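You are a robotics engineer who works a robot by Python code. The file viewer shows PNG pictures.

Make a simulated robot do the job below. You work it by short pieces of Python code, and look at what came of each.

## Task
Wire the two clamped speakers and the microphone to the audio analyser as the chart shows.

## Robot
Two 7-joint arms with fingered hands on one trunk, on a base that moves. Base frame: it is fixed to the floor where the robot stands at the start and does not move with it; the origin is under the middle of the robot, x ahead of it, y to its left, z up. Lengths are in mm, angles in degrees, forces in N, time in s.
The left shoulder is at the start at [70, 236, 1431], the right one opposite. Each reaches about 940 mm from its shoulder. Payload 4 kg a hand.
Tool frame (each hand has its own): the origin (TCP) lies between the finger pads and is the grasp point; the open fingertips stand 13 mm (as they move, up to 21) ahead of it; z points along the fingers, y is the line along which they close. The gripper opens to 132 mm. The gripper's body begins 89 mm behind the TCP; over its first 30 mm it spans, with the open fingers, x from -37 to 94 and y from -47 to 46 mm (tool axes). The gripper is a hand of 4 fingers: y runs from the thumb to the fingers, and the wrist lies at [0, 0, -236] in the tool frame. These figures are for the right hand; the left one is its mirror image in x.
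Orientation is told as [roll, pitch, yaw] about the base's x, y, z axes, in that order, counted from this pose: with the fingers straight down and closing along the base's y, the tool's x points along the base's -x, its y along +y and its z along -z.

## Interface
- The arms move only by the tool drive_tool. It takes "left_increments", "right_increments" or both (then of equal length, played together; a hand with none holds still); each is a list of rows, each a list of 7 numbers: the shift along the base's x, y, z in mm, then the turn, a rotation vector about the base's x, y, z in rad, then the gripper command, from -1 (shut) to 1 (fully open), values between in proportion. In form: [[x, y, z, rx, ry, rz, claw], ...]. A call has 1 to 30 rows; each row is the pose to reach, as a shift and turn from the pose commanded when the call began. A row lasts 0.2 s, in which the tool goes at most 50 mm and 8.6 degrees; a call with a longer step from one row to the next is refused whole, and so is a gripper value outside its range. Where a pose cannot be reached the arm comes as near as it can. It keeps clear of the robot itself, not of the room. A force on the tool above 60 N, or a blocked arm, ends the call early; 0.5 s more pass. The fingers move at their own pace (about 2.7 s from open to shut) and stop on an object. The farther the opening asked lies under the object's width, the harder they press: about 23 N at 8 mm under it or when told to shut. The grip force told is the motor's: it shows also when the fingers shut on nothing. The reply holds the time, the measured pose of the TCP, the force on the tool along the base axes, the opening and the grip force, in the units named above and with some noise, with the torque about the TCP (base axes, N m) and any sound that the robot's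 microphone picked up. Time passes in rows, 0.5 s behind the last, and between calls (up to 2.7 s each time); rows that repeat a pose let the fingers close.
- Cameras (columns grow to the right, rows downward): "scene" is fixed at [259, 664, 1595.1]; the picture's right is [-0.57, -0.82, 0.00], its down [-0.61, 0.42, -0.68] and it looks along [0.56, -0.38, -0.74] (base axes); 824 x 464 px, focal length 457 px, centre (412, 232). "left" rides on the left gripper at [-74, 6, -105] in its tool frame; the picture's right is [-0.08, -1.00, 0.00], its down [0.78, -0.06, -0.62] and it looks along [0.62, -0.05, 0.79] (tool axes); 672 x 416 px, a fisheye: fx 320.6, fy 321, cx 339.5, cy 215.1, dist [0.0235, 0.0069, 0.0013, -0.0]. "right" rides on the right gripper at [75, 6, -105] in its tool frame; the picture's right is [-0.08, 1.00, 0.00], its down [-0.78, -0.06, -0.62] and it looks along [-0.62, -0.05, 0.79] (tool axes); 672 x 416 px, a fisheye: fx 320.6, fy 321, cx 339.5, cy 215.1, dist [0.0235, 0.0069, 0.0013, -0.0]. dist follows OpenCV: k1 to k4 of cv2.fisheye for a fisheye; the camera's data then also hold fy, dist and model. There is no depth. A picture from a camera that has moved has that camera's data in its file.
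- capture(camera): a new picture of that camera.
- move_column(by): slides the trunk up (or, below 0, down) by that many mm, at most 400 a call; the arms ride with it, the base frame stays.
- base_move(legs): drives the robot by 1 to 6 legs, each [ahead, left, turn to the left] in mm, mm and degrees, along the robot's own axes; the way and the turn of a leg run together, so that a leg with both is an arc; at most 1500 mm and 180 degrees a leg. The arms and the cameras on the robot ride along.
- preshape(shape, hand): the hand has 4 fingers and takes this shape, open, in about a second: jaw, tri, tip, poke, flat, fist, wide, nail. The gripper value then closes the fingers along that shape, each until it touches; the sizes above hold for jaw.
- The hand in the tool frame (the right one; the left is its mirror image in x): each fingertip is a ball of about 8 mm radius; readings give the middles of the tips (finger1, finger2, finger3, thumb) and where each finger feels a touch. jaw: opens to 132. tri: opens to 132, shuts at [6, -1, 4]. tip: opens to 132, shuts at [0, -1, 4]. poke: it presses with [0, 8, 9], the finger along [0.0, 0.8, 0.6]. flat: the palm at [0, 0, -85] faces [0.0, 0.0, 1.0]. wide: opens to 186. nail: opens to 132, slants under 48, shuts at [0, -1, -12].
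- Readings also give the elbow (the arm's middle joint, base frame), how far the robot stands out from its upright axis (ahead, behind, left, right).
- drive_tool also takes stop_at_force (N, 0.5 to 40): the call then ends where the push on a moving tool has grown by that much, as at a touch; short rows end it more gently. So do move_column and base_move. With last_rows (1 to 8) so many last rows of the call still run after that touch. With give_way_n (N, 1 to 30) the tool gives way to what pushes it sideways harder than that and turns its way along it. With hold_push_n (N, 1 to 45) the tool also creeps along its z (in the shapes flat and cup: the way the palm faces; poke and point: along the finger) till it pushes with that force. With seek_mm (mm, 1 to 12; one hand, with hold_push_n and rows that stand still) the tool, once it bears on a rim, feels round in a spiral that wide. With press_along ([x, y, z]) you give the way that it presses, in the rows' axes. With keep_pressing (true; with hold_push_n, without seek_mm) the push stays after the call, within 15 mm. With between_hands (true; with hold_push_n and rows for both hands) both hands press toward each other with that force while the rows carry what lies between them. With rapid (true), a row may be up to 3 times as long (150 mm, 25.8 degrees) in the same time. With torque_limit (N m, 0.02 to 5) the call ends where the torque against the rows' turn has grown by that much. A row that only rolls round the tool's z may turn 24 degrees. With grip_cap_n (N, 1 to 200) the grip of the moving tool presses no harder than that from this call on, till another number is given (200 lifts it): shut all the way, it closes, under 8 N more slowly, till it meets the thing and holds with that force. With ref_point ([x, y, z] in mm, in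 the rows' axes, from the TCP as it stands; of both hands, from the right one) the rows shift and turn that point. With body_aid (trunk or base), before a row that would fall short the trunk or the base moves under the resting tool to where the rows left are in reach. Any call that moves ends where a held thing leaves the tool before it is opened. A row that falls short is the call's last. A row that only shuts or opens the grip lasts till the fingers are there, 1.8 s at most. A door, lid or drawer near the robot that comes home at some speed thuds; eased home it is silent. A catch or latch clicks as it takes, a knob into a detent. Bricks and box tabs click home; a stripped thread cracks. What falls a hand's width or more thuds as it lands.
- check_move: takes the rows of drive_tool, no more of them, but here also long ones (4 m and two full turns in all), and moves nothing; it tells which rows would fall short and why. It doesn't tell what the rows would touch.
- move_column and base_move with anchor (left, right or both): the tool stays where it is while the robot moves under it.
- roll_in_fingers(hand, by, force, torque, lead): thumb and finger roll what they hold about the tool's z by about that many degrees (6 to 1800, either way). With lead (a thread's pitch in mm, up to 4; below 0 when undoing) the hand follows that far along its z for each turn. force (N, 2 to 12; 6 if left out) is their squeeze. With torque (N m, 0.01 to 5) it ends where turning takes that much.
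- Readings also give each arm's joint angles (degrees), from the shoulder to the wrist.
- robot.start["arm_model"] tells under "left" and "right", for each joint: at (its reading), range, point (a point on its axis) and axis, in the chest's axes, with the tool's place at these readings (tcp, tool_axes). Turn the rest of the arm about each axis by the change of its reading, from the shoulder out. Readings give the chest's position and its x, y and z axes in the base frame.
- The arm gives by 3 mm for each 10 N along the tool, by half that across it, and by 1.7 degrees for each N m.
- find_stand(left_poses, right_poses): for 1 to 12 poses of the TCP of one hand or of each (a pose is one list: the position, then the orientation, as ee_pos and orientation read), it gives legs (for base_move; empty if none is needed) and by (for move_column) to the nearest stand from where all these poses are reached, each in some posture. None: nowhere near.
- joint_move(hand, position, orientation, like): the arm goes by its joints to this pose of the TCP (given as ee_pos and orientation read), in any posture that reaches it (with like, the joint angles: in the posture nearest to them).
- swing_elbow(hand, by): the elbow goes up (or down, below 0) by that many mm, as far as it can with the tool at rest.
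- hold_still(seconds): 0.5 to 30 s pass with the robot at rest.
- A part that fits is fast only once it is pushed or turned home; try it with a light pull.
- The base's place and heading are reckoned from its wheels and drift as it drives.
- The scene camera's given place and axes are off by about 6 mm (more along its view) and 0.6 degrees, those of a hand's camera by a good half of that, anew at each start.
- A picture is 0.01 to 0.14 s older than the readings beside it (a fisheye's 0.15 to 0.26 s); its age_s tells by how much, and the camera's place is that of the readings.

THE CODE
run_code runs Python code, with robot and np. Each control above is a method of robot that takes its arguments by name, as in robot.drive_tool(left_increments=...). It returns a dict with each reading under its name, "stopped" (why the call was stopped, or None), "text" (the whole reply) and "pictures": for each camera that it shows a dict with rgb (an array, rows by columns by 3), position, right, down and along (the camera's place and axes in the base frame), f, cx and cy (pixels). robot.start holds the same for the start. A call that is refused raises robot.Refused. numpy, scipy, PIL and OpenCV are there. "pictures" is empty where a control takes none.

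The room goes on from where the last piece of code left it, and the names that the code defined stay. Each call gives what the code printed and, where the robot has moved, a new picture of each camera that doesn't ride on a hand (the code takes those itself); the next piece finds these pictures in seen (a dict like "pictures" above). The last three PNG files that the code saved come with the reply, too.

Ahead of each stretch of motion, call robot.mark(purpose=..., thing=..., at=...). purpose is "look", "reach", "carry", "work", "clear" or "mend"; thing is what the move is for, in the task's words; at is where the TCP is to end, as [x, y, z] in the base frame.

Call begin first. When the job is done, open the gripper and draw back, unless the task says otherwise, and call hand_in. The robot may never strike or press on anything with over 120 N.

Request:
begin()

```text
The code runs in /workdir/runs/start0.
time_s: 0.0
left_ee_pos: [407.1, 266.4, 1106.4]
left_orientation: [-0.1, 0.0, 0.0]
left_force: [-0.3, -0.1, -0.4]
left_moment: [0.02, -0.01, 0.02]
left_finger_gap: 131.6
left_finger_force: 0.0
left_shape: jaw
left_fingertips: [[-22.8, 73.7, 5.2], [0.5, 73.6, 4.9], [22.1, 74.3, 4.9], [-0.1, -76.2, 3.6]]
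left_joint angles: [100.4, 58.1, -104.4, 129.1, -82.2, 0.6, -109.7]
left_elbow: [278.5, 515.0, 1463.5]
right_ee_pos: [675.9, -41.3, 1130.8]
right_orientation: [0.1, 0.1, 0.0]
right_force: [0.1, 0.3, -1.0]
right_moment: [0.01, 0.04, 0.02]
right_finger_gap: 131.7
right_finger_force: 0.1
right_shape: jaw
right_fingertips: [[23.5, 74.1, 5.3], [-0.3, 74.2, 5.6], [-22.3, 74.9, 4.7], [0.4, -74.6, 5.0]]
right_joint angles: [50.7, -14.8, -8.3, 63.3, -6.5, -115.5, -67.5]
right_elbow: [348.7, -142.6, 1243.0]
trunk travel left (down, up): [-910.0, 30.0]
robot x, y, heading: [1.3, -1.4, 0.0]
stands out: [726.0, 288.0, 588.0, 304.0]
chest position: [5.4, 2.6, 1430.2]
chest axes: [[1.0, 0.0, -0.0038], [0.0, 1.0, -0.0015], [0.0038, 0.0015, 1.0]]
at 0 s; pictures: scene
```

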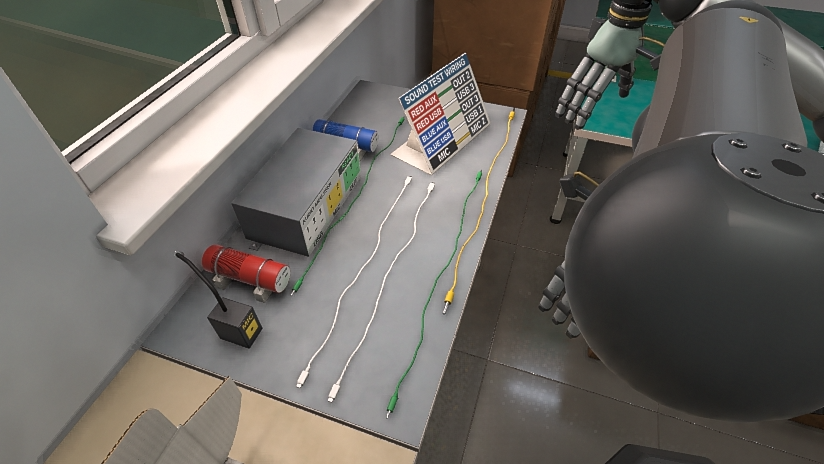

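```python
from PIL import Image
import cv2, json
print(robot.start.keys())
print(robot.start["arm_model"])
def show(p,name,box=None,s=1):
    im=Image.fromarray(p['rgb'] if isinstance(p,dict) else p)
    if box: im=im.crop(box)
    im=im.resize((int(im.width*s),int(im.height*s)),Image.LANCZOS)
    im.save(name)
P={}
for c in ['scene','left','right']:
    r=robot.capture(camera=c)
    P[c]=r['pictures'][c]
    print({k:v for k,v in P[c].items() if k!='rgb'})
show(P['scene'],'a.png',(150,30,550,440),3)
show(P['left'],'b.png',None,2)
show(P['right'],'c.png',None,2)
```

```text
dict_keys(['stopped', 'text', 'time_s', 'left_ee_pos', 'left_orientation', 'left_force', 'left_moment', 'left_finger_gap', 'left_finger_force', 'left_shape', 'left_fingertips', 'left_joint angles', 'left_elbow', 'right_ee_pos', 'right_orientation', 'right_force', 'right_moment', 'right_finger_gap', 'right_finger_force', 'right_shape', 'right_fingertips', 'right_joint angles', 'right_elbow', 'trunk travel left (down, up)', 'robot x, y, heading', 'stands out', 'chest position', 'chest axes', 'pictures', 'arm_model'])
{'left': {'at': [100.45, 58.14, -104.44, 129.08, -82.2, 0.6, -109.69], 'range': [[-66.0, 170.0], [-23.0, 147.0], [-147.0, 147.0], [2.0, 144.0], [-84.0, 84.0], [-115.0, 115.0], [-172.0, 172.0]], 'point': [[64.6, 160.2, 0.8], [64.6, 233.4, 0.9], [118.6, 321.9, 11.2], [271.6, 512.4, 32.3], [395.3, 261.8, -5.0], [396.7, 262.2, -83.4], [397.1, 262.3, -138.4]], 'axis': [[0.0, -1.0, -0.0015], [-0.1851, -0.0014, 0.9827], [-0.5187, -0.8492, -0.0989], [-0.0289, 0.1331, -0.9907], [-0.9413, -0.3371, -0.0178], [-0.3371, 0.9415, -0.0007], [-0.0071, -0.0018, 1.0]], 'slides': [False, False, False, False, False, False, False], 'tcp': [398.4, 262.6, -319.8], 'tool_axes': [[-1.0, -0.0002, -0.0071], [-0.0002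, 1.0, 0.0018], [0.0071, 0.0018, -1.0]]}, 'right': {'at': [50.74, -14.8, -8.28, 63.33, -6.47, -115.54, -67.48], 'range': [[-66.0, 170.0], [-23.0, 147.0], [-147.0, 147.0], [2.0, 144.0], [-84.0, 84.0], [-115.0, 115.0], [-172.0, 172.0]], 'point': [[64.6, -164.4, 0.3], [64.6, -237.6, 0.2], [142.8, -210.9, -63.2], [344.1, -144.2, -186.4], [600.1, -72.2, -92.9], [665.3, -45.2, -58.5], [665.7, -45.0, -113.5]], 'axis': [[0.0, -1.0, -0.0015], [-0.6299, 0.0011, -0.7767], [0.7509, 0.2563, -0.6086], [0.287, -0.9567, -0.0488], [0.4041, 0.1671, -0.8993], [0.3831, -0.9237, 0.0005], [0.0064, 0.0021, -1.0]], 'slides': [False, False, False, False, False, False, False], 'tcp': [666.8, -44.6, -294.9], 'tool_axes': [[-1.0, -0.0001, -0.0064], [-0.0001, 1.0, 0.0021], [0.0064, 0.0021, -1.0]]}}
{'position': array([ 259. ,  664. , 1595.1]), 'right': array([-0.5651, -0.825 ,  0.    ]), 'down': array([-0.6086,  0.4169, -0.6751]), 'along': array([ 0.557 , -0.3815, -0.7377]), 'f': 456.7, 'cx': 412.0, 'cy': 232.0, 'age_s': 0.101}
{'position': array([ 480.1,  271.7, 1211.4]), 'right': array([ 7.77e-02, -9.97e-01,  9.00e-04]), 'down': array([-0.7839, -0.0604,  0.618 ]), 'along': array([-0.616 , -0.0487, -0.7862]), 'f': 320.6, 'cx': 339.5, 'cy': 215.1, 'fy': 321.0, 'dist': array([ 0.0235,  0.0069,  0.0013, -0.    ]), 'model': 'fisheye', 'age_s': 0.246}
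{'position': array([ 600. ,  -34.9, 1236.1]), 'right': array([ 0.079 ,  0.9969, -0.0016]), 'down': array([ 0.785 , -0.0612,  0.6165]), 'along': array([ 0.6145, -0.0499, -0.7874]), 'f': 320.6, 'cx': 339.5, 'cy': 215.1, 'fy': 321.0, 'dist': array([ 0.0235,  0.0069,  0.0013, -0.    ]), 'model': 'fisheye', 'age_s': 0.203}
at 0 s; pictures: a.png, b.png, c.png
```

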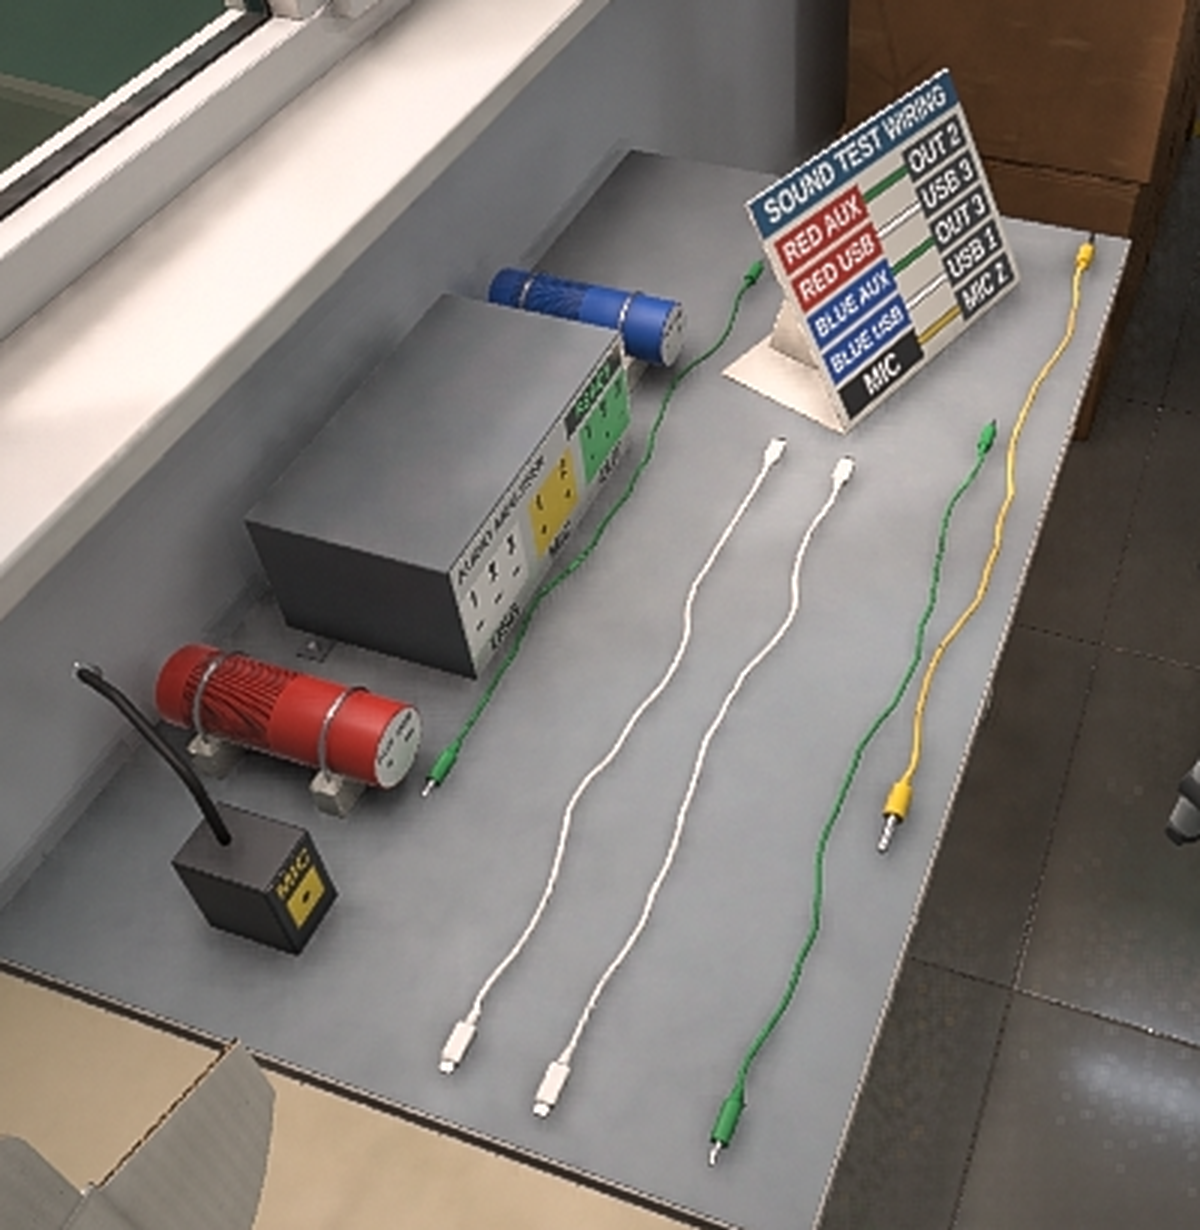

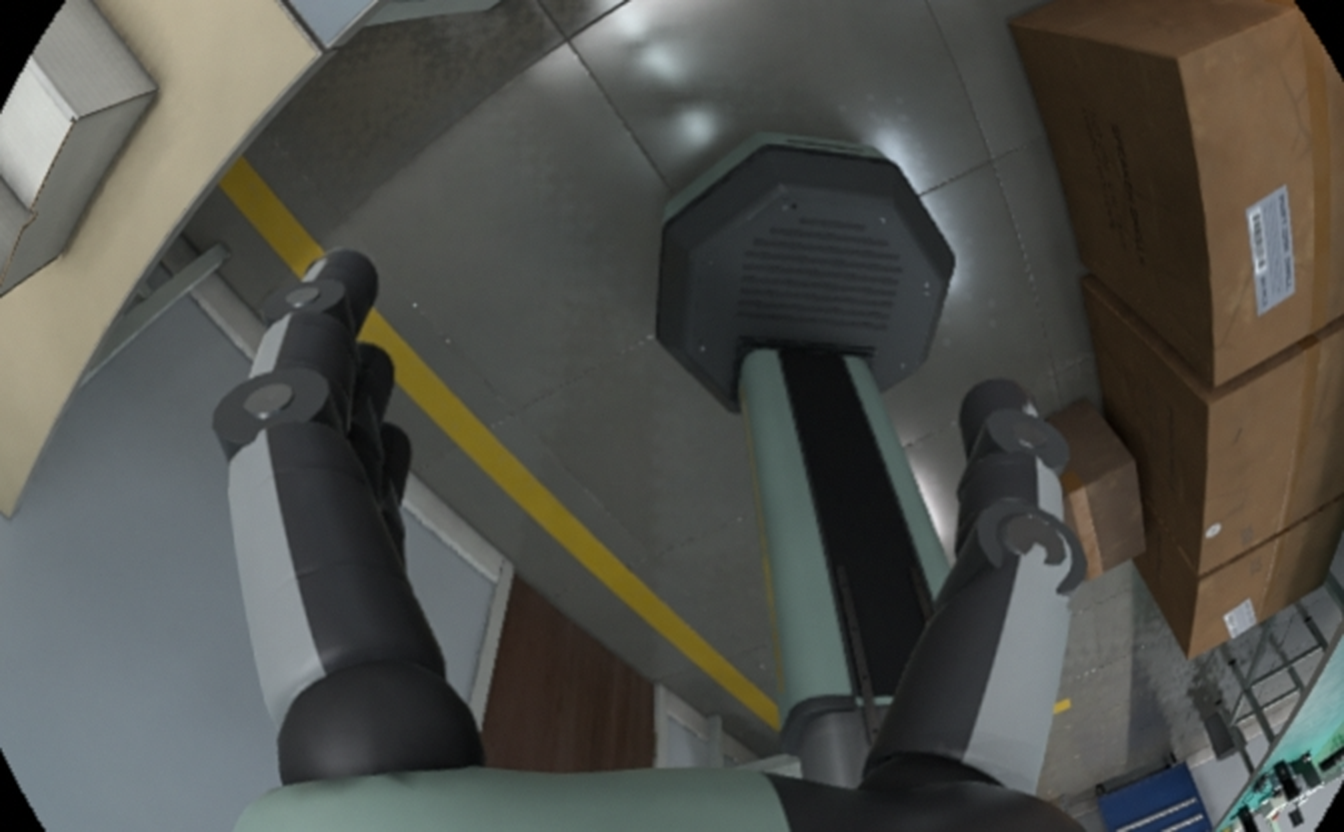

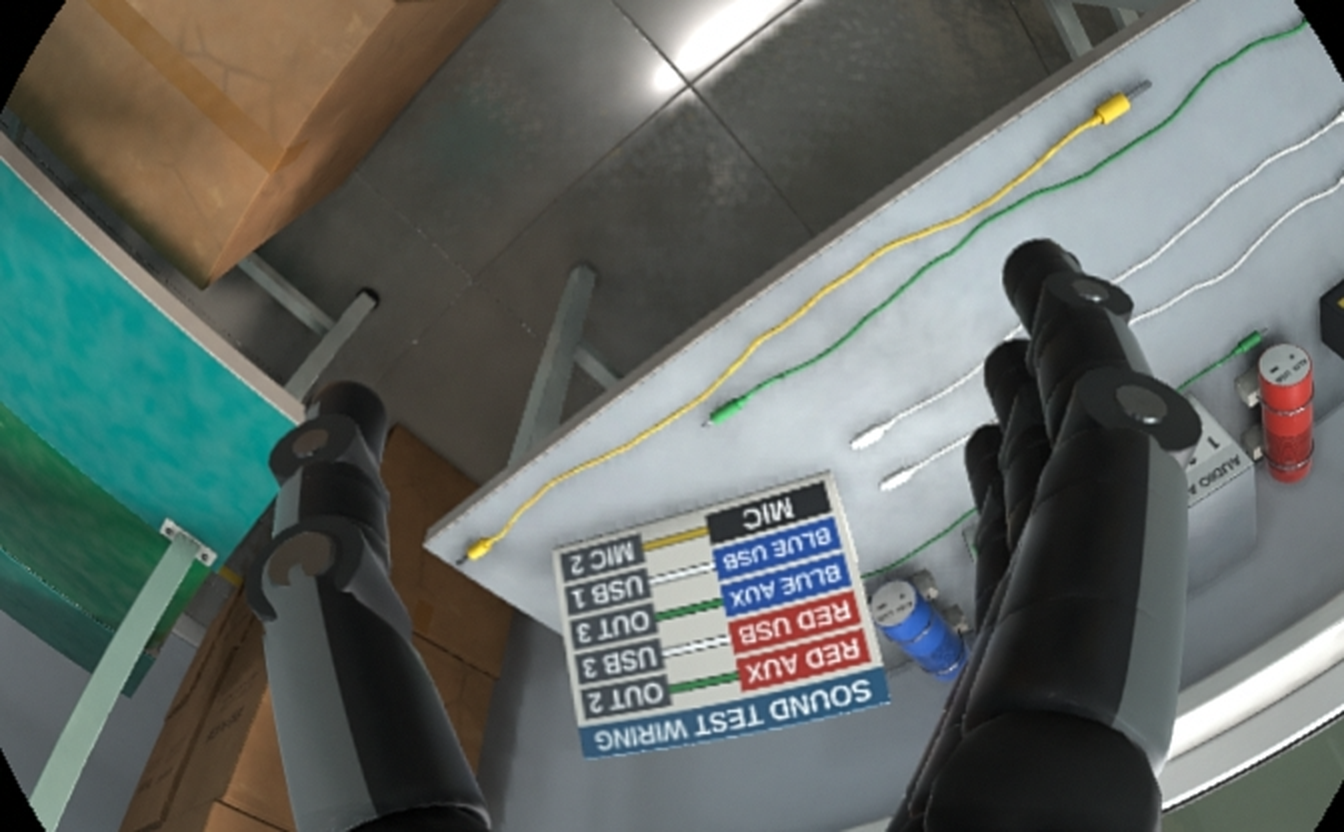

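```python
def ray(p,u,v):
    fx=p['f']; fy=p.get('fy',fx)
    x=(u-p['cx'])/fx; y=(v-p['cy'])/fy
    if p.get('model')=='fisheye':
        td=np.hypot(x,y); th=td; k=p['dist']
        for _ in range(12):
            f=th*(1+k[0]*th**2+k[1]*th**4+k[2]*th**6+k[3]*th**8)-td
            th-=f/(1+3*k[0]*th**2+5*k[1]*th**4+7*k[2]*th**6+9*k[3]*th**8)
        s=np.sin(th)/max(td,1e-9)
        d=np.array([x*s,y*s,np.cos(th)])
    else: d=np.array([x,y,1.0])
    d=d[0]*np.array(p['right'])+d[1]*np.array(p['down'])+d[2]*np.array(p['along'])
    return np.array(p['position'],float),d/np.linalg.norm(d)
def proj(p,X):
    d=np.array(X,float)-np.array(p['position'])
    x=d@np.array(p['right']);y=d@np.array(p['down']);z=d@np.array(p['along'])
    if p.get('model')=='fisheye':
        r=np.hypot(x,y); th=np.arctan2(r,z);k=p['dist']
        td=th*(1+k[0]*th**2+k[1]*th**4+k[2]*th**6+k[3]*th**8)
        s=td/np.maximum(r,1e-9)
        return np.stack([p['cx']+p['f']*x*s,p['cy']+p['fy']*y*s],-1)
    return np.stack([p['cx']+p['f']*x/z,p['cy']+p['f']*y/z],-1)
def onz(p,u,v,z):
    o,d=ray(p,u,v); return o+d*(z-o[2])/d[2]
def tri(obs):
    A=np.zeros((3,3));b=np.zeros(3);rs=[]
    for p,u,v in obs:
        o,d=ray(p,u,v);M=np.eye(3)-np.outer(d,d);A+=M;b+=M@o;rs.append((o,M))
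    X=np.linalg.solve(A,b)
    return X,[round(float(np.linalg.norm(M@(X-o))),1) for o,M in rs]
np.set_printoptions(precision=1,suppress=True,linewidth=160)
S=lambda x,y:(150+x/3-0.33,30+y/3-0.33)
Rr=lambda x,y:(x/2-0.25,y/2-0.25)
pts={'yelbig':((898,801),(1112,107)),'yelsmall':((1085,255),(479,549)),'green1far':((987,436),(728,410)),'usb1far':((843,470),(867,438)),'usb2far':((775,451),(897,479)),
'green2near':((443,764),(1246,345)),'corner':((1131,240),(425,546)),'chartBL':((843,432),(829,472)),'chartTL':((747,205),(889,704)),'chartTR':((947,69),(584,758)),'red':((398,748),(1285,366)),'blue':((674,334),(893,603))}
for k,(a,b) in pts.items():
    print(k,*tri([(P['scene'],*S(*a)),(P['right'],*Rr(*b))]))
show(P['scene'],'a.png',(270,130,400,310),7)
show(P['right'],'c.png',(400,130,672,360),5)
```

```text
yelbig [667.3 287.5 789.8] [2.3, 2.3]
yelsmall [1110.6 -301.2  777.9] [2.4, 2.4]
green1far [934.8 -19.2 787.6] [3.4, 3.4]
usb1far [978.6 110.2 782. ] [1.5, 1.5]
usb2far [1032.1  146.8  783.8] [1.3, 1.3]
green2near [885.6 538.  783.5] [0.1, 0.1]
corner [1113.8 -373.   768.8] [2.2, 2.2]
chartBL [1022.8   77.6  778.1] [2.4, 2.4]
chartTL [1126.   111.   974.5] [1.3, 1.3]
chartTR [1222.3 -182.6  971.4] [0.0, 0.0]
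red [885.2 564.3 824.1] [0.6, 0.6]
blue [1185.1  157.2  823.3] [0.9, 0.9]
at 0 s; pictures: a.png, c.png
```

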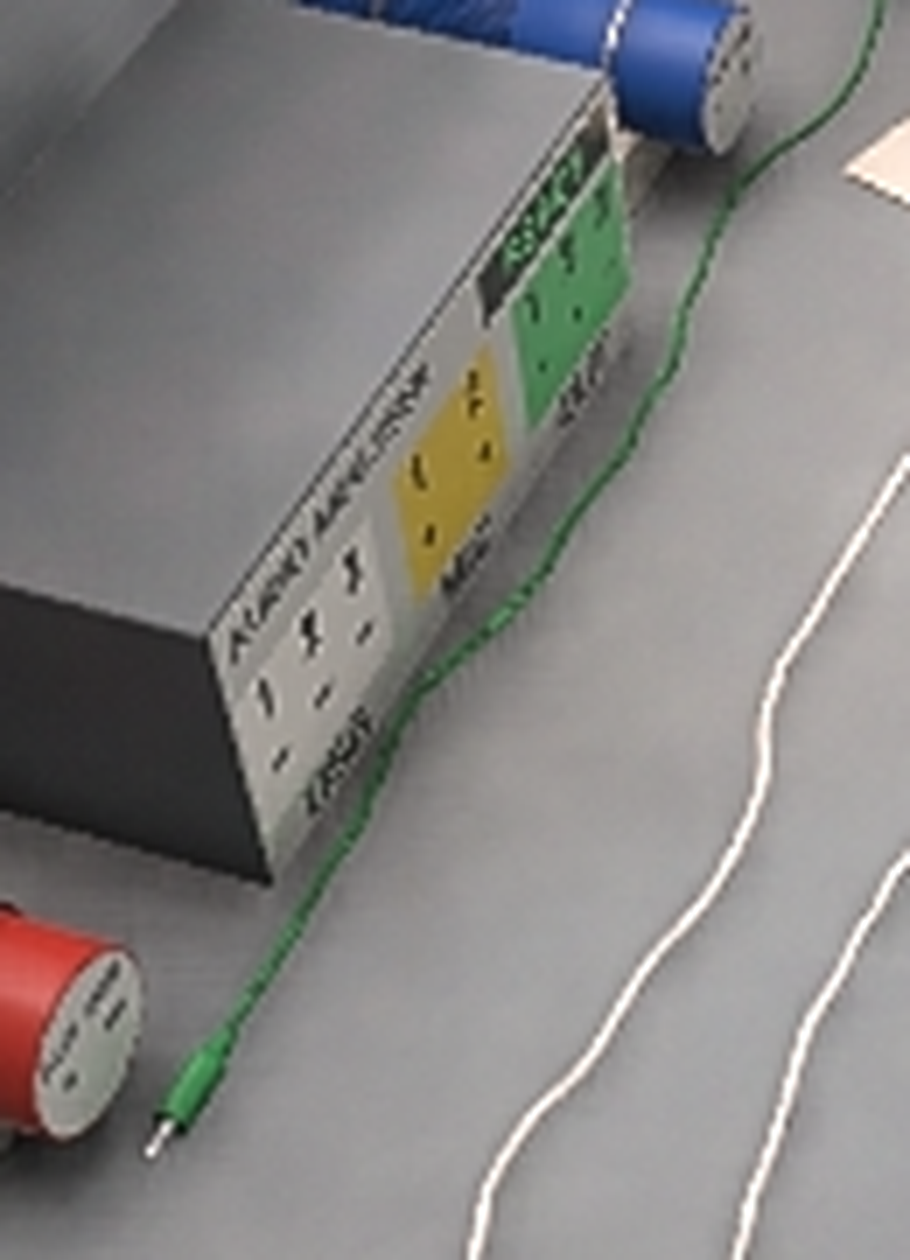

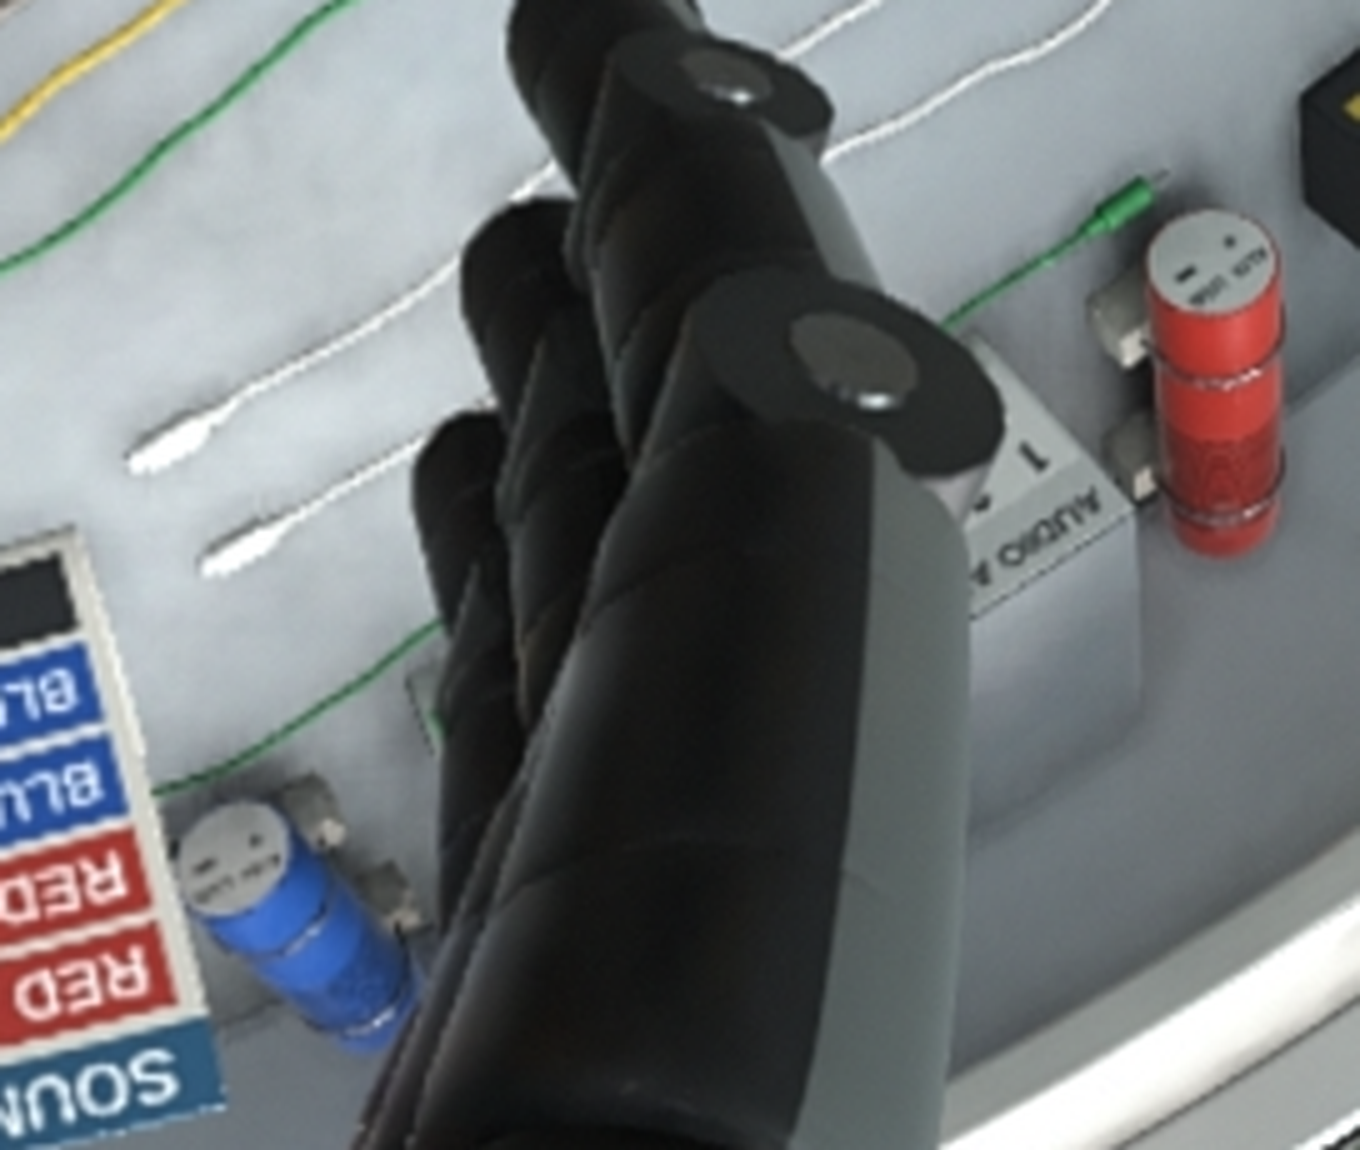

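```python
ZT=778
ps=P['scene']
# averaged scene picture
acc=[robot.capture(camera='scene')['pictures']['scene']['rgb'].astype(float) for _ in range(6)]
ps=dict(ps);ps['rgb']=np.mean(acc,0).astype(np.uint8);P['scene']=ps
e1=onz(ps,*S(1131,240),ZT);e2=onz(ps,418,450,ZT)
print(e1,e2,np.degrees(np.arctan2(*(e2-e1)[[1,0]]))-90)
for nm,q in {'anaFL_bottom':(473,677),'anaBL_bottom':(288,624),'tableBL':(0,960),'tableBR':(632,151),'mic1':(298,953),'mic2':(338,897),'mic3':(215,925)}.items(): print(nm,onz(ps,*S(*q),ZT))
def ortho(p,yaw,z,arange,lrange,s=1.0,org=(0,0)):
    c,sn=np.cos(np.radians(yaw)),np.sin(np.radians(yaw))
    aa=np.arange(arange[1],arange[0],-1/s);ll=np.arange(lrange[1],lrange[0],-1/s)
    L,A=np.meshgrid(ll,aa)
    X=np.stack([org[0]+A*c-L*sn,org[1]+A*sn+L*c,np.full_like(A,z)],-1)
    uv=proj(p,X).astype(np.float32)
    im=cv2.remap(p['rgb'],uv[...,0],uv[...,1],cv2.INTER_CUBIC)
    return im
def grid(im,arange,lrange,s,step=100):
    im=im.copy()
    for a in range(int(np.ceil(arange[0]/step))*step,int(arange[1]),step):
        y=int((arange[1]-a)*s);cv2.line(im,(0,y),(im.shape[1],y),(0,255,255),1);cv2.putText(im,str(a),(2,y-2),0,0.45,(255,255,0),1)
    for l in range(int(np.ceil(lrange[0]/step))*step,int(lrange[1]),step):
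        x=int((lrange[1]-l)*s);cv2.line(im,(x,0),(x,im.shape[0]),(0,255,255),1);cv2.putText(im,str(l),(x+2,12),0,0.45,(255,255,0),1)
    return im
ar=(550,1350);lr=(-1050,350)
Image.fromarray(grid(ortho(ps,36,ZT+4,ar,lr,1.1),ar,lr,1.1)).save('a.png')
Image.fromarray(grid(ortho(P['right'],36,ZT+4,ar,lr,1.1),ar,lr,1.1)).save('b.png')
```

```text
[1107.3 -363.6  778. ] [458.7 515.  778. ] 36.43676879527621
anaFL_bottom [952.5 482.9 778. ]
anaBL_bottom [1086.1  580.9  778. ]
tableBL [908.6 843.1 778. ]
tableBR [1570.6  -16.   778. ]
mic1 [803.3 680.4 778. ]
mic2 [828.1 642.8 778. ]
mic3 [854.3 718.5 778. ]
at 0 s; pictures: a.png, b.png
```

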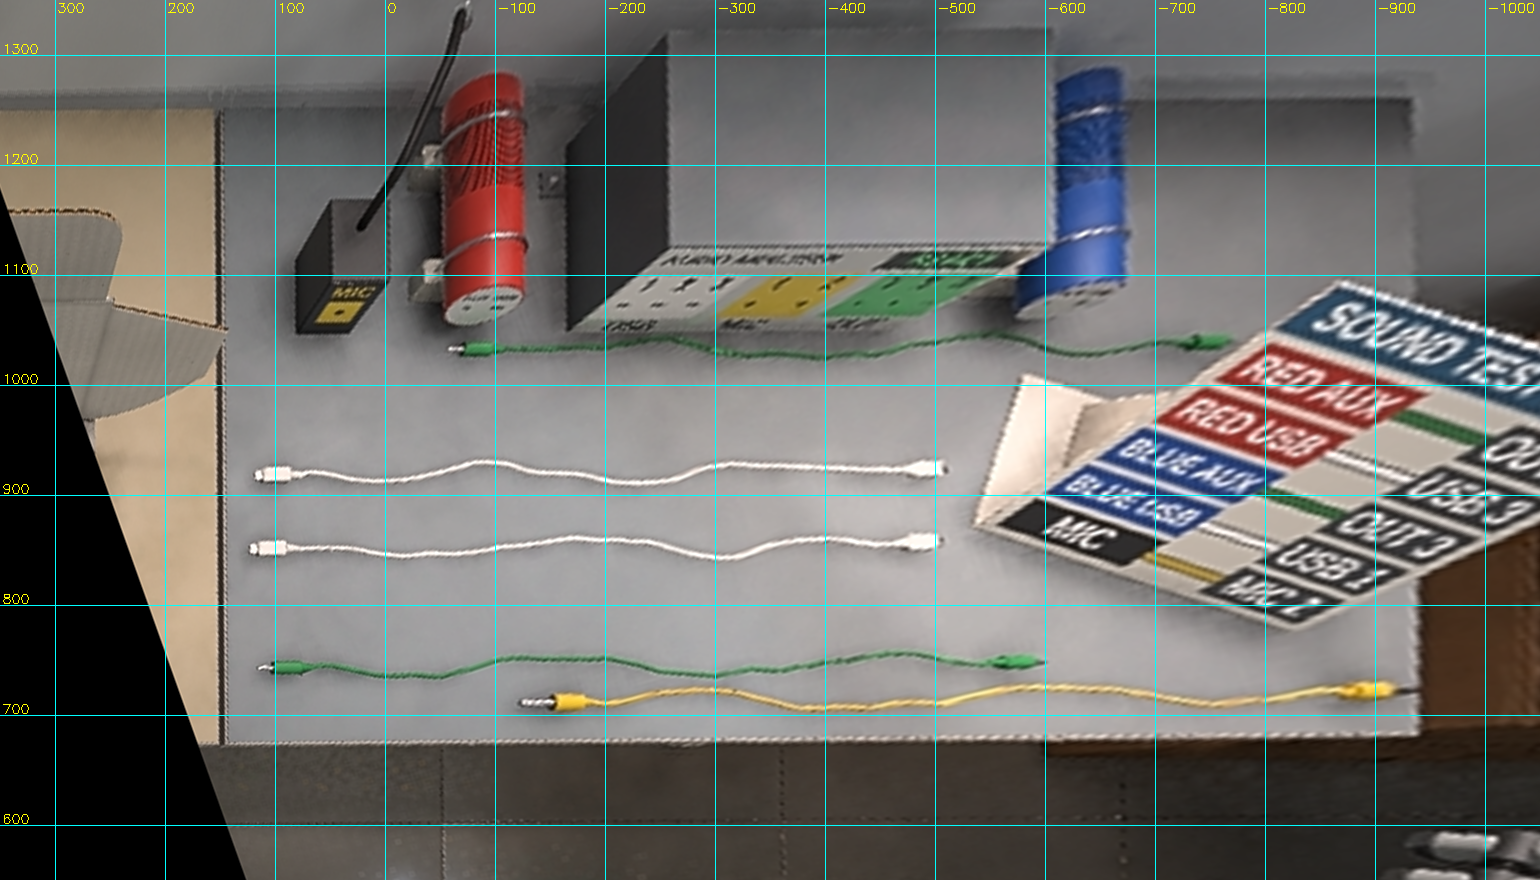

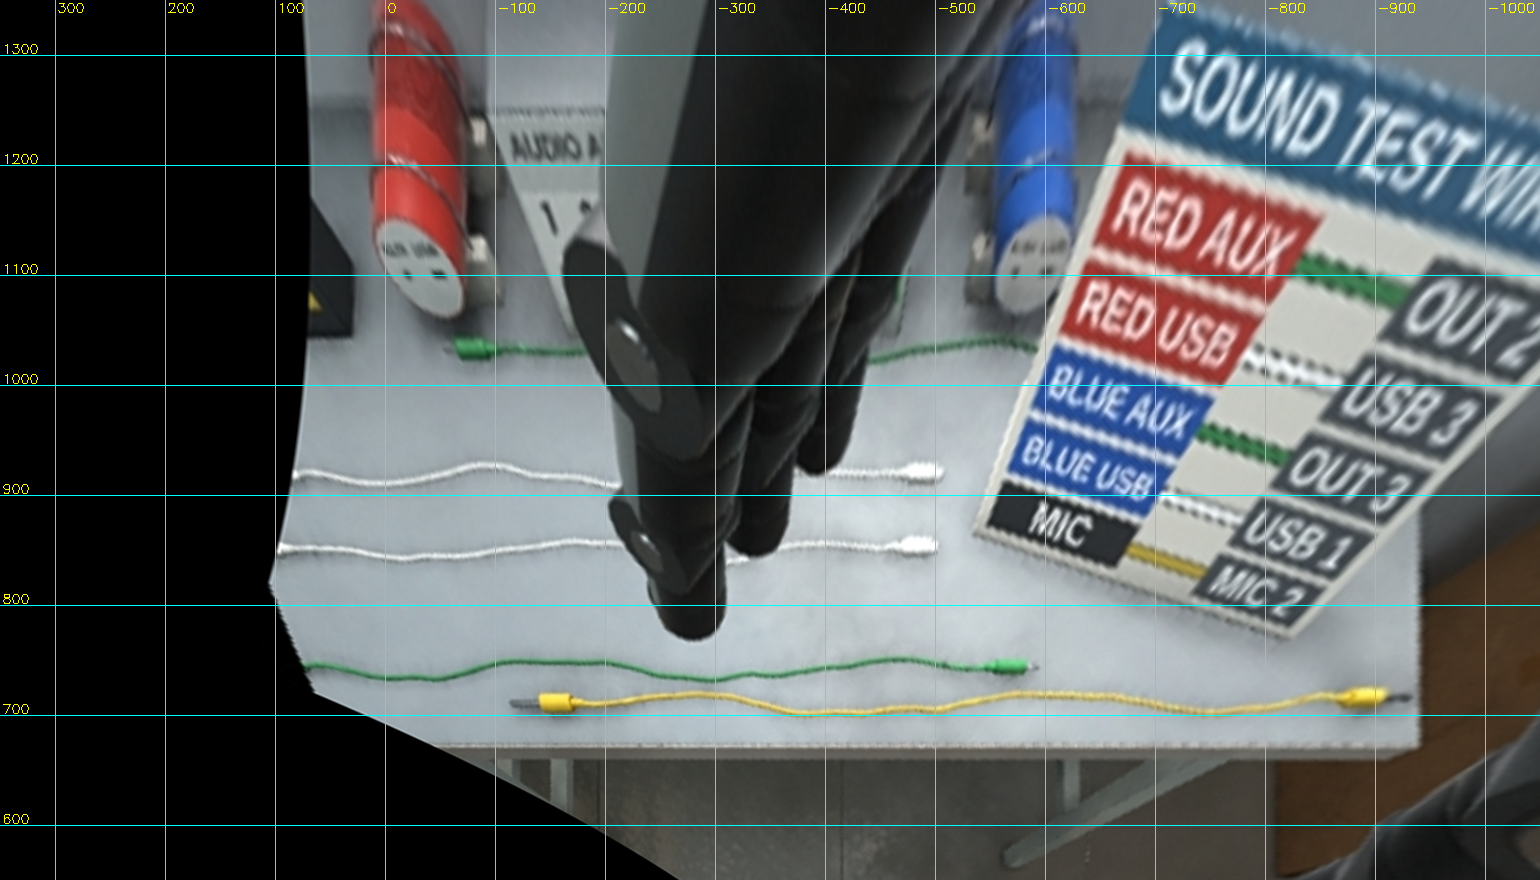

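```python
from scipy.spatial.transform import Rotation as Rot, Slerp
from scipy.optimize import least_squares
YAW=36.3
RT=Rot.from_euler('z',YAW,degrees=True).as_matrix()
def T(X): return np.array(X,float)@RT      # base -> table (a,l,z)
def B(X): return np.array(X,float)@RT.T    # table -> base
def ona(p,u,v,a):
    o,d=ray(p,u,v);o=T(o);d=T(d);return o+d*(a-o[0])/d[0]
def onzT(p,u,v,z): return T(onz(p,u,v,z))
# front view of device faces
def face(p,a,lr,zr,s):
    ll=np.arange(lr[1],lr[0],-1/s);zz=np.arange(zr[1],zr[0],-1/s)
    L,Z=np.meshgrid(ll,zz);X=B(np.stack([np.full_like(L,a),L,Z],-1))
    uv=proj(p,X).astype(np.float32)
    return cv2.remap(p['rgb'],uv[...,0],uv[...,1],cv2.INTER_CUBIC)
print(T(onz(ps,*S(473,677),ZT)),T(onz(ps,*S(298,953),ZT)),T(onz(ps,*S(338,897),ZT)))
lr=(-650,100);zr=(760,920)
Image.fromarray(grid(face(ps,1052,lr,zr,2.2),zr,lr,2.2,50)).save('a.png')
pr=P['right'];pl=P['left']
print('box corner',onz(pr,*Rr(205,288),0),'leg foot',T(onz(pr,*Rr(583,268),0)),'teal foot',onz(pr,*Rr(368,297),0), 'leg2',T(onz(pr,*Rr(1050,0),0)))
print('boxes L',onz(pl,*Rr(1085,278),0),onz(pl,*Rr(1010,22),0))
print('mic top',ona(ps,*S(80,668),1080),'sill',[ona(ps,128,250,a) for a in (1150,1180,1210)],ona(ps,100,243,1250))
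print('ana top',ona(ps,*S(446,571),1052),ona(ps,*S(619,331),1052))
AM=robot.start['arm_model']
def fk(h,q):
    m=AM[h];R=np.eye(3);t=np.zeros(3);pts=[]
    for i in range(7):
        ax=np.array(m['axis'][i]);ax=ax/np.linalg.norm(ax);p=np.array(m['point'][i])
        pts.append(R@p+t)
        Ri=Rot.from_rotvec(ax*np.radians(q[i]-m['at'][i])).as_matrix()
        t=R@(p-Ri@p)+t;R=R@Ri
    return R@np.array(m['tcp'])+t, R@np.array(m['tool_axes']).T, np.array(pts)
def handR(h,psi,tilt,roll=0):
    # psi: heading of plug in table frame; returns tool axes (columns) in TABLE frame
    c,s=np.cos(np.radians(psi)),np.sin(np.radians(psi));f=np.array([c,s,0]);t=np.radians(tilt)
    z=f*np.sin(t)+np.array([0,0,-1])*np.cos(t);fw=f*np.cos(t)+np.array([0,0,1])*np.sin(t)
    x=-fw if h=='right' else fw
    return Rot.from_rotvec(f*np.radians(roll)).as_matrix()@np.stack([x,np.cross(z,x),z],1)
def ik(h,pos,R,chest,q0,w=0.05):
    rg=np.array(AM[h]['range'])
    def f(q):
        p,Rq,_=fk(h,q)
        return np.r_[p+chest-pos,300*Rot.from_matrix(Rq@R.T).as_rotvec(),w*(q-q0)]
    r=least_squares(f,np.clip(q0,rg[:,0]+1,rg[:,1]-1),bounds=(rg[:,0],rg[:,1]))
    p,Rq,pts=fk(h,r.x);return r.x,np.linalg.norm(r.fun[:6]),pts+chest
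chest=np.array([385,-250,1300.])
q0=np.array([30,20,0,70,0,-60,-60.])
for h,q0h,lst in [('right',q0,[((1030,-560,822),0,25),((1030,-250,822),0,25),((920,-490,785),-90,25),((745,-570,785),-90,25),((720,-700,785),-90,25),((1040,-750,785),-90,10)]),
              ('left',q0,[((1030,56,822),0,25),((1030,-445,822),0,25),((920,100,785),90,25),((745,87,785),90,25),((712,-165,785),90,25),((1035,-128,785),0,25)])]:
    for pos,psi,t in lst:
        q,e,pts=ik(h,np.array(pos,float),handR(h,psi,t),chest,q0h);print(h,pos,psi,q,round(e,1),'elbow',pts[3],'wrist',pts[5])
```

```text
[1053.6 -174.7  778. ] [1050.2   72.8  778. ] [1047.9   27.7  778. ]
box corner [ 1024.4 -1253.8     0. ] leg foot [ 735.8 -888.3    0. ] teal foot [1124.4 -790.1    0. ] leg2 [865.7 203.4   0. ]
boxes L [  48.4 -700.     0. ] [ 543.7 -342.8    0. ]
mic top [1080.    83.8 1070.1] sill [array([1150. ,  104.9, 1071.6]), array([1180. ,   89.7, 1043. ]), array([1210. ,   74.6, 1014.3])] [1250.    85.  1028.2]
ana top [1052.  -174.   897.1] [1052.  -473.6  896.7]
right (1030, -560, 822) 0 [ 17.4   3.5  12.5  86.4 -26.  -78.8 -76.5] 0.1 elbow [ 583.8 -514.9  979.4] wrist [ 930.1 -560.1 1036.2]
right (1030, -250, 822) 0 [ 27.8  -2.5 -36.2  75.3   1.7 -79.2 -55.4] 0.0 elbow [ 634.5 -453.4 1006.4] wrist [ 930.1 -250.1 1036.3]
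right (920, -490, 785) -90 [  24.8   16.8  -42.8   82.6   26.5 -107.9    6.7] 0.1 elbow [ 613.9 -567.1 1002.9] wrist [ 920.  -390.3  999.3]
right (745, -570, 785) -90 [  -4.9   35.2  -32.6  116.8   19.4 -108.8   17. ] 0.1 elbow [ 452.1 -673.5 1005.1] wrist [ 745.  -470.3  999.3]
right (720, -700, 785) -90 [-21.1  32.7  -6.4 116.9  26.5 -98.4  -9.1] 0.1 elbow [ 374.1 -672.1 1014. ] wrist [ 719.9 -600.3  999.3]
right (1040, -750, 785) -90 [ 46.4  15.9   5.7  34.   16.9 -79.1 -32. ] 0.1 elbow [ 713.2 -585.3 1093.7] wrist [1039.8 -709.  1017.8]
left (1030, 56, 822) 0 [ 17.4   3.4  12.5  86.3 -26.  -78.7 -76.4] 0.1 elbow [583.7  11.2 980.1] wrist [ 930.1   55.9 1036.2]
left (1030, -445, 822) 0 [ 50.  -23.  -53.5  34.5 -18.5 -65.4 -16.5] 5.7 elbow [ 699.6 -175.3 1116.5] wrist [ 926.1 -439.2 1036.7]
left (920, 100, 785) 90 [  19.1   22.9  -29.9   84.6   27.6 -102.7   -5.9] 0.1 elbow [ 583.   104.7 1002.3] wrist [920.1   0.2 999.3]
left (745, 87, 785) 90 [  -7.1   35.5  -29.   116.7   21.  -107.2   13. ] 0.1 elbow [ 441.9  173.4 1008.5] wrist [745.1 -12.8 999.3]
left (712, -165, 785) 90 [   6.9   15.6  -55.9  107.4    0.2 -115.    53.2] 28.7 elbow [509.6  52.1 964.2] wrist [ 706.  -249.   984.8]
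left (1035, -128, 785) 0 [ 20.1   3.7 -20.5  79.6  -6.6 -73.7 -62.9] 0.0 elbow [597.6  -4.8 985.3] wrist [ 935.1 -128.   999.3]
at 0 s; pictures: a.png
```

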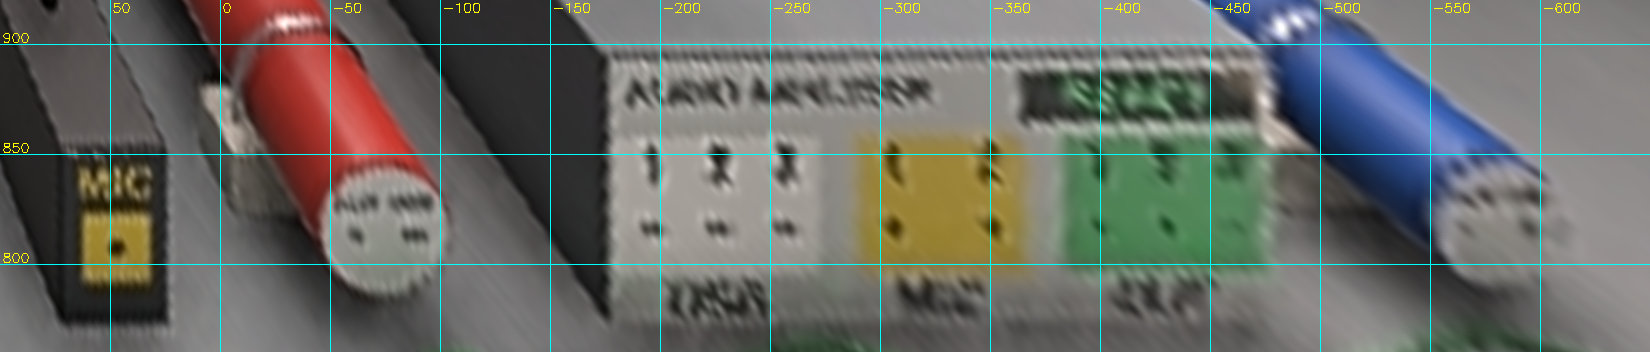

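```python
print('box top corner',[ (T(x[0]),x[1]) for x in [tri([(pl,*Rr(1180,58)),(pr,*Rr(272,172))])]])
robot.mark(purpose='reach',thing='cable plugs',at=[407,266,1106])
r=robot.preshape(shape='nail',hand='left')
r=robot.preshape(shape='nail',hand='right')
print(r['text'])
def cap(c,n=1):
    ps_=[robot.capture(camera=c)['pictures'][c] for _ in range(n)]
    p=dict(ps_[-1])
    if n>1:
        p['rgb']=np.mean([q['rgb'].astype(float) for q in ps_],0).round().astype(np.uint8)
        for k in ('position','right','down','along'): p[k]=np.mean([q[k] for q in ps_],0)
    return p
show(cap('right'),'c.png',None,2)
show(cap('scene',3),'a.png',(500,0,720,150),5)
print(robot.capture(camera='scene').keys())
```

```text
box top corner [(array([   46.5, -1106.2,   -15.6]), [114.9, 114.9])]
time_s: 1.8
left_ee_pos: [407.2, 265.9, 1106.4]
left_orientation: [-0.1, 0.1, 0.0]
left_force: [0.8, 0.4, 0.2]
left_moment: [0.0, 0.0, 0.0]
left_finger_gap: 131.7
left_finger_force: 0.0
left_shape: nail
left_fingertips: [[-23.3, 101.5, -11.2], [0.5, 73.6, 4.9], [23.2, 100.3, -10.4], [0.4, -76.1, 4.4]]
left_joint angles: [100.4, 58.1, -104.4, 129.0, -82.2, 0.7, -109.7]
left_elbow: [278.5, 515.0, 1463.5]
right_ee_pos: [675.8, -41.6, 1130.9]
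right_orientation: [0.0, 0.1, 0.0]
right_force: [-0.7, -0.6, 0.3]
right_moment: [0.0, 0.0, -0.03]
right_finger_gap: 131.8
right_finger_force: 0.0
right_shape: nail
right_fingertips: [[23.0, 99.4, -9.9], [-0.3, 74.2, 5.6], [-22.9, 101.2, -10.7], [-0.4, -76.5, 4.0]]
right_joint angles: [50.8, -14.8, -8.3, 63.3, -6.5, -115.6, -67.5]
right_elbow: [348.7, -142.6, 1243.0]
trunk travel left (down, up): [-910.0, 30.0]
robot x, y, heading: [1.3, -1.4, 0.0]
stands out: [727.0, 288.0, 588.0, 304.0]
chest position: [5.4, 2.6, 1430.2]
chest axes: [[1.0, 0.0, -0.0038], [0.0, 1.0, -0.0014], [0.0038, 0.0014, 1.0]]
dict_keys(['stopped', 'text', 'taken', 'pictures'])
at 2 s; pictures: scene, c.png, a.png
```

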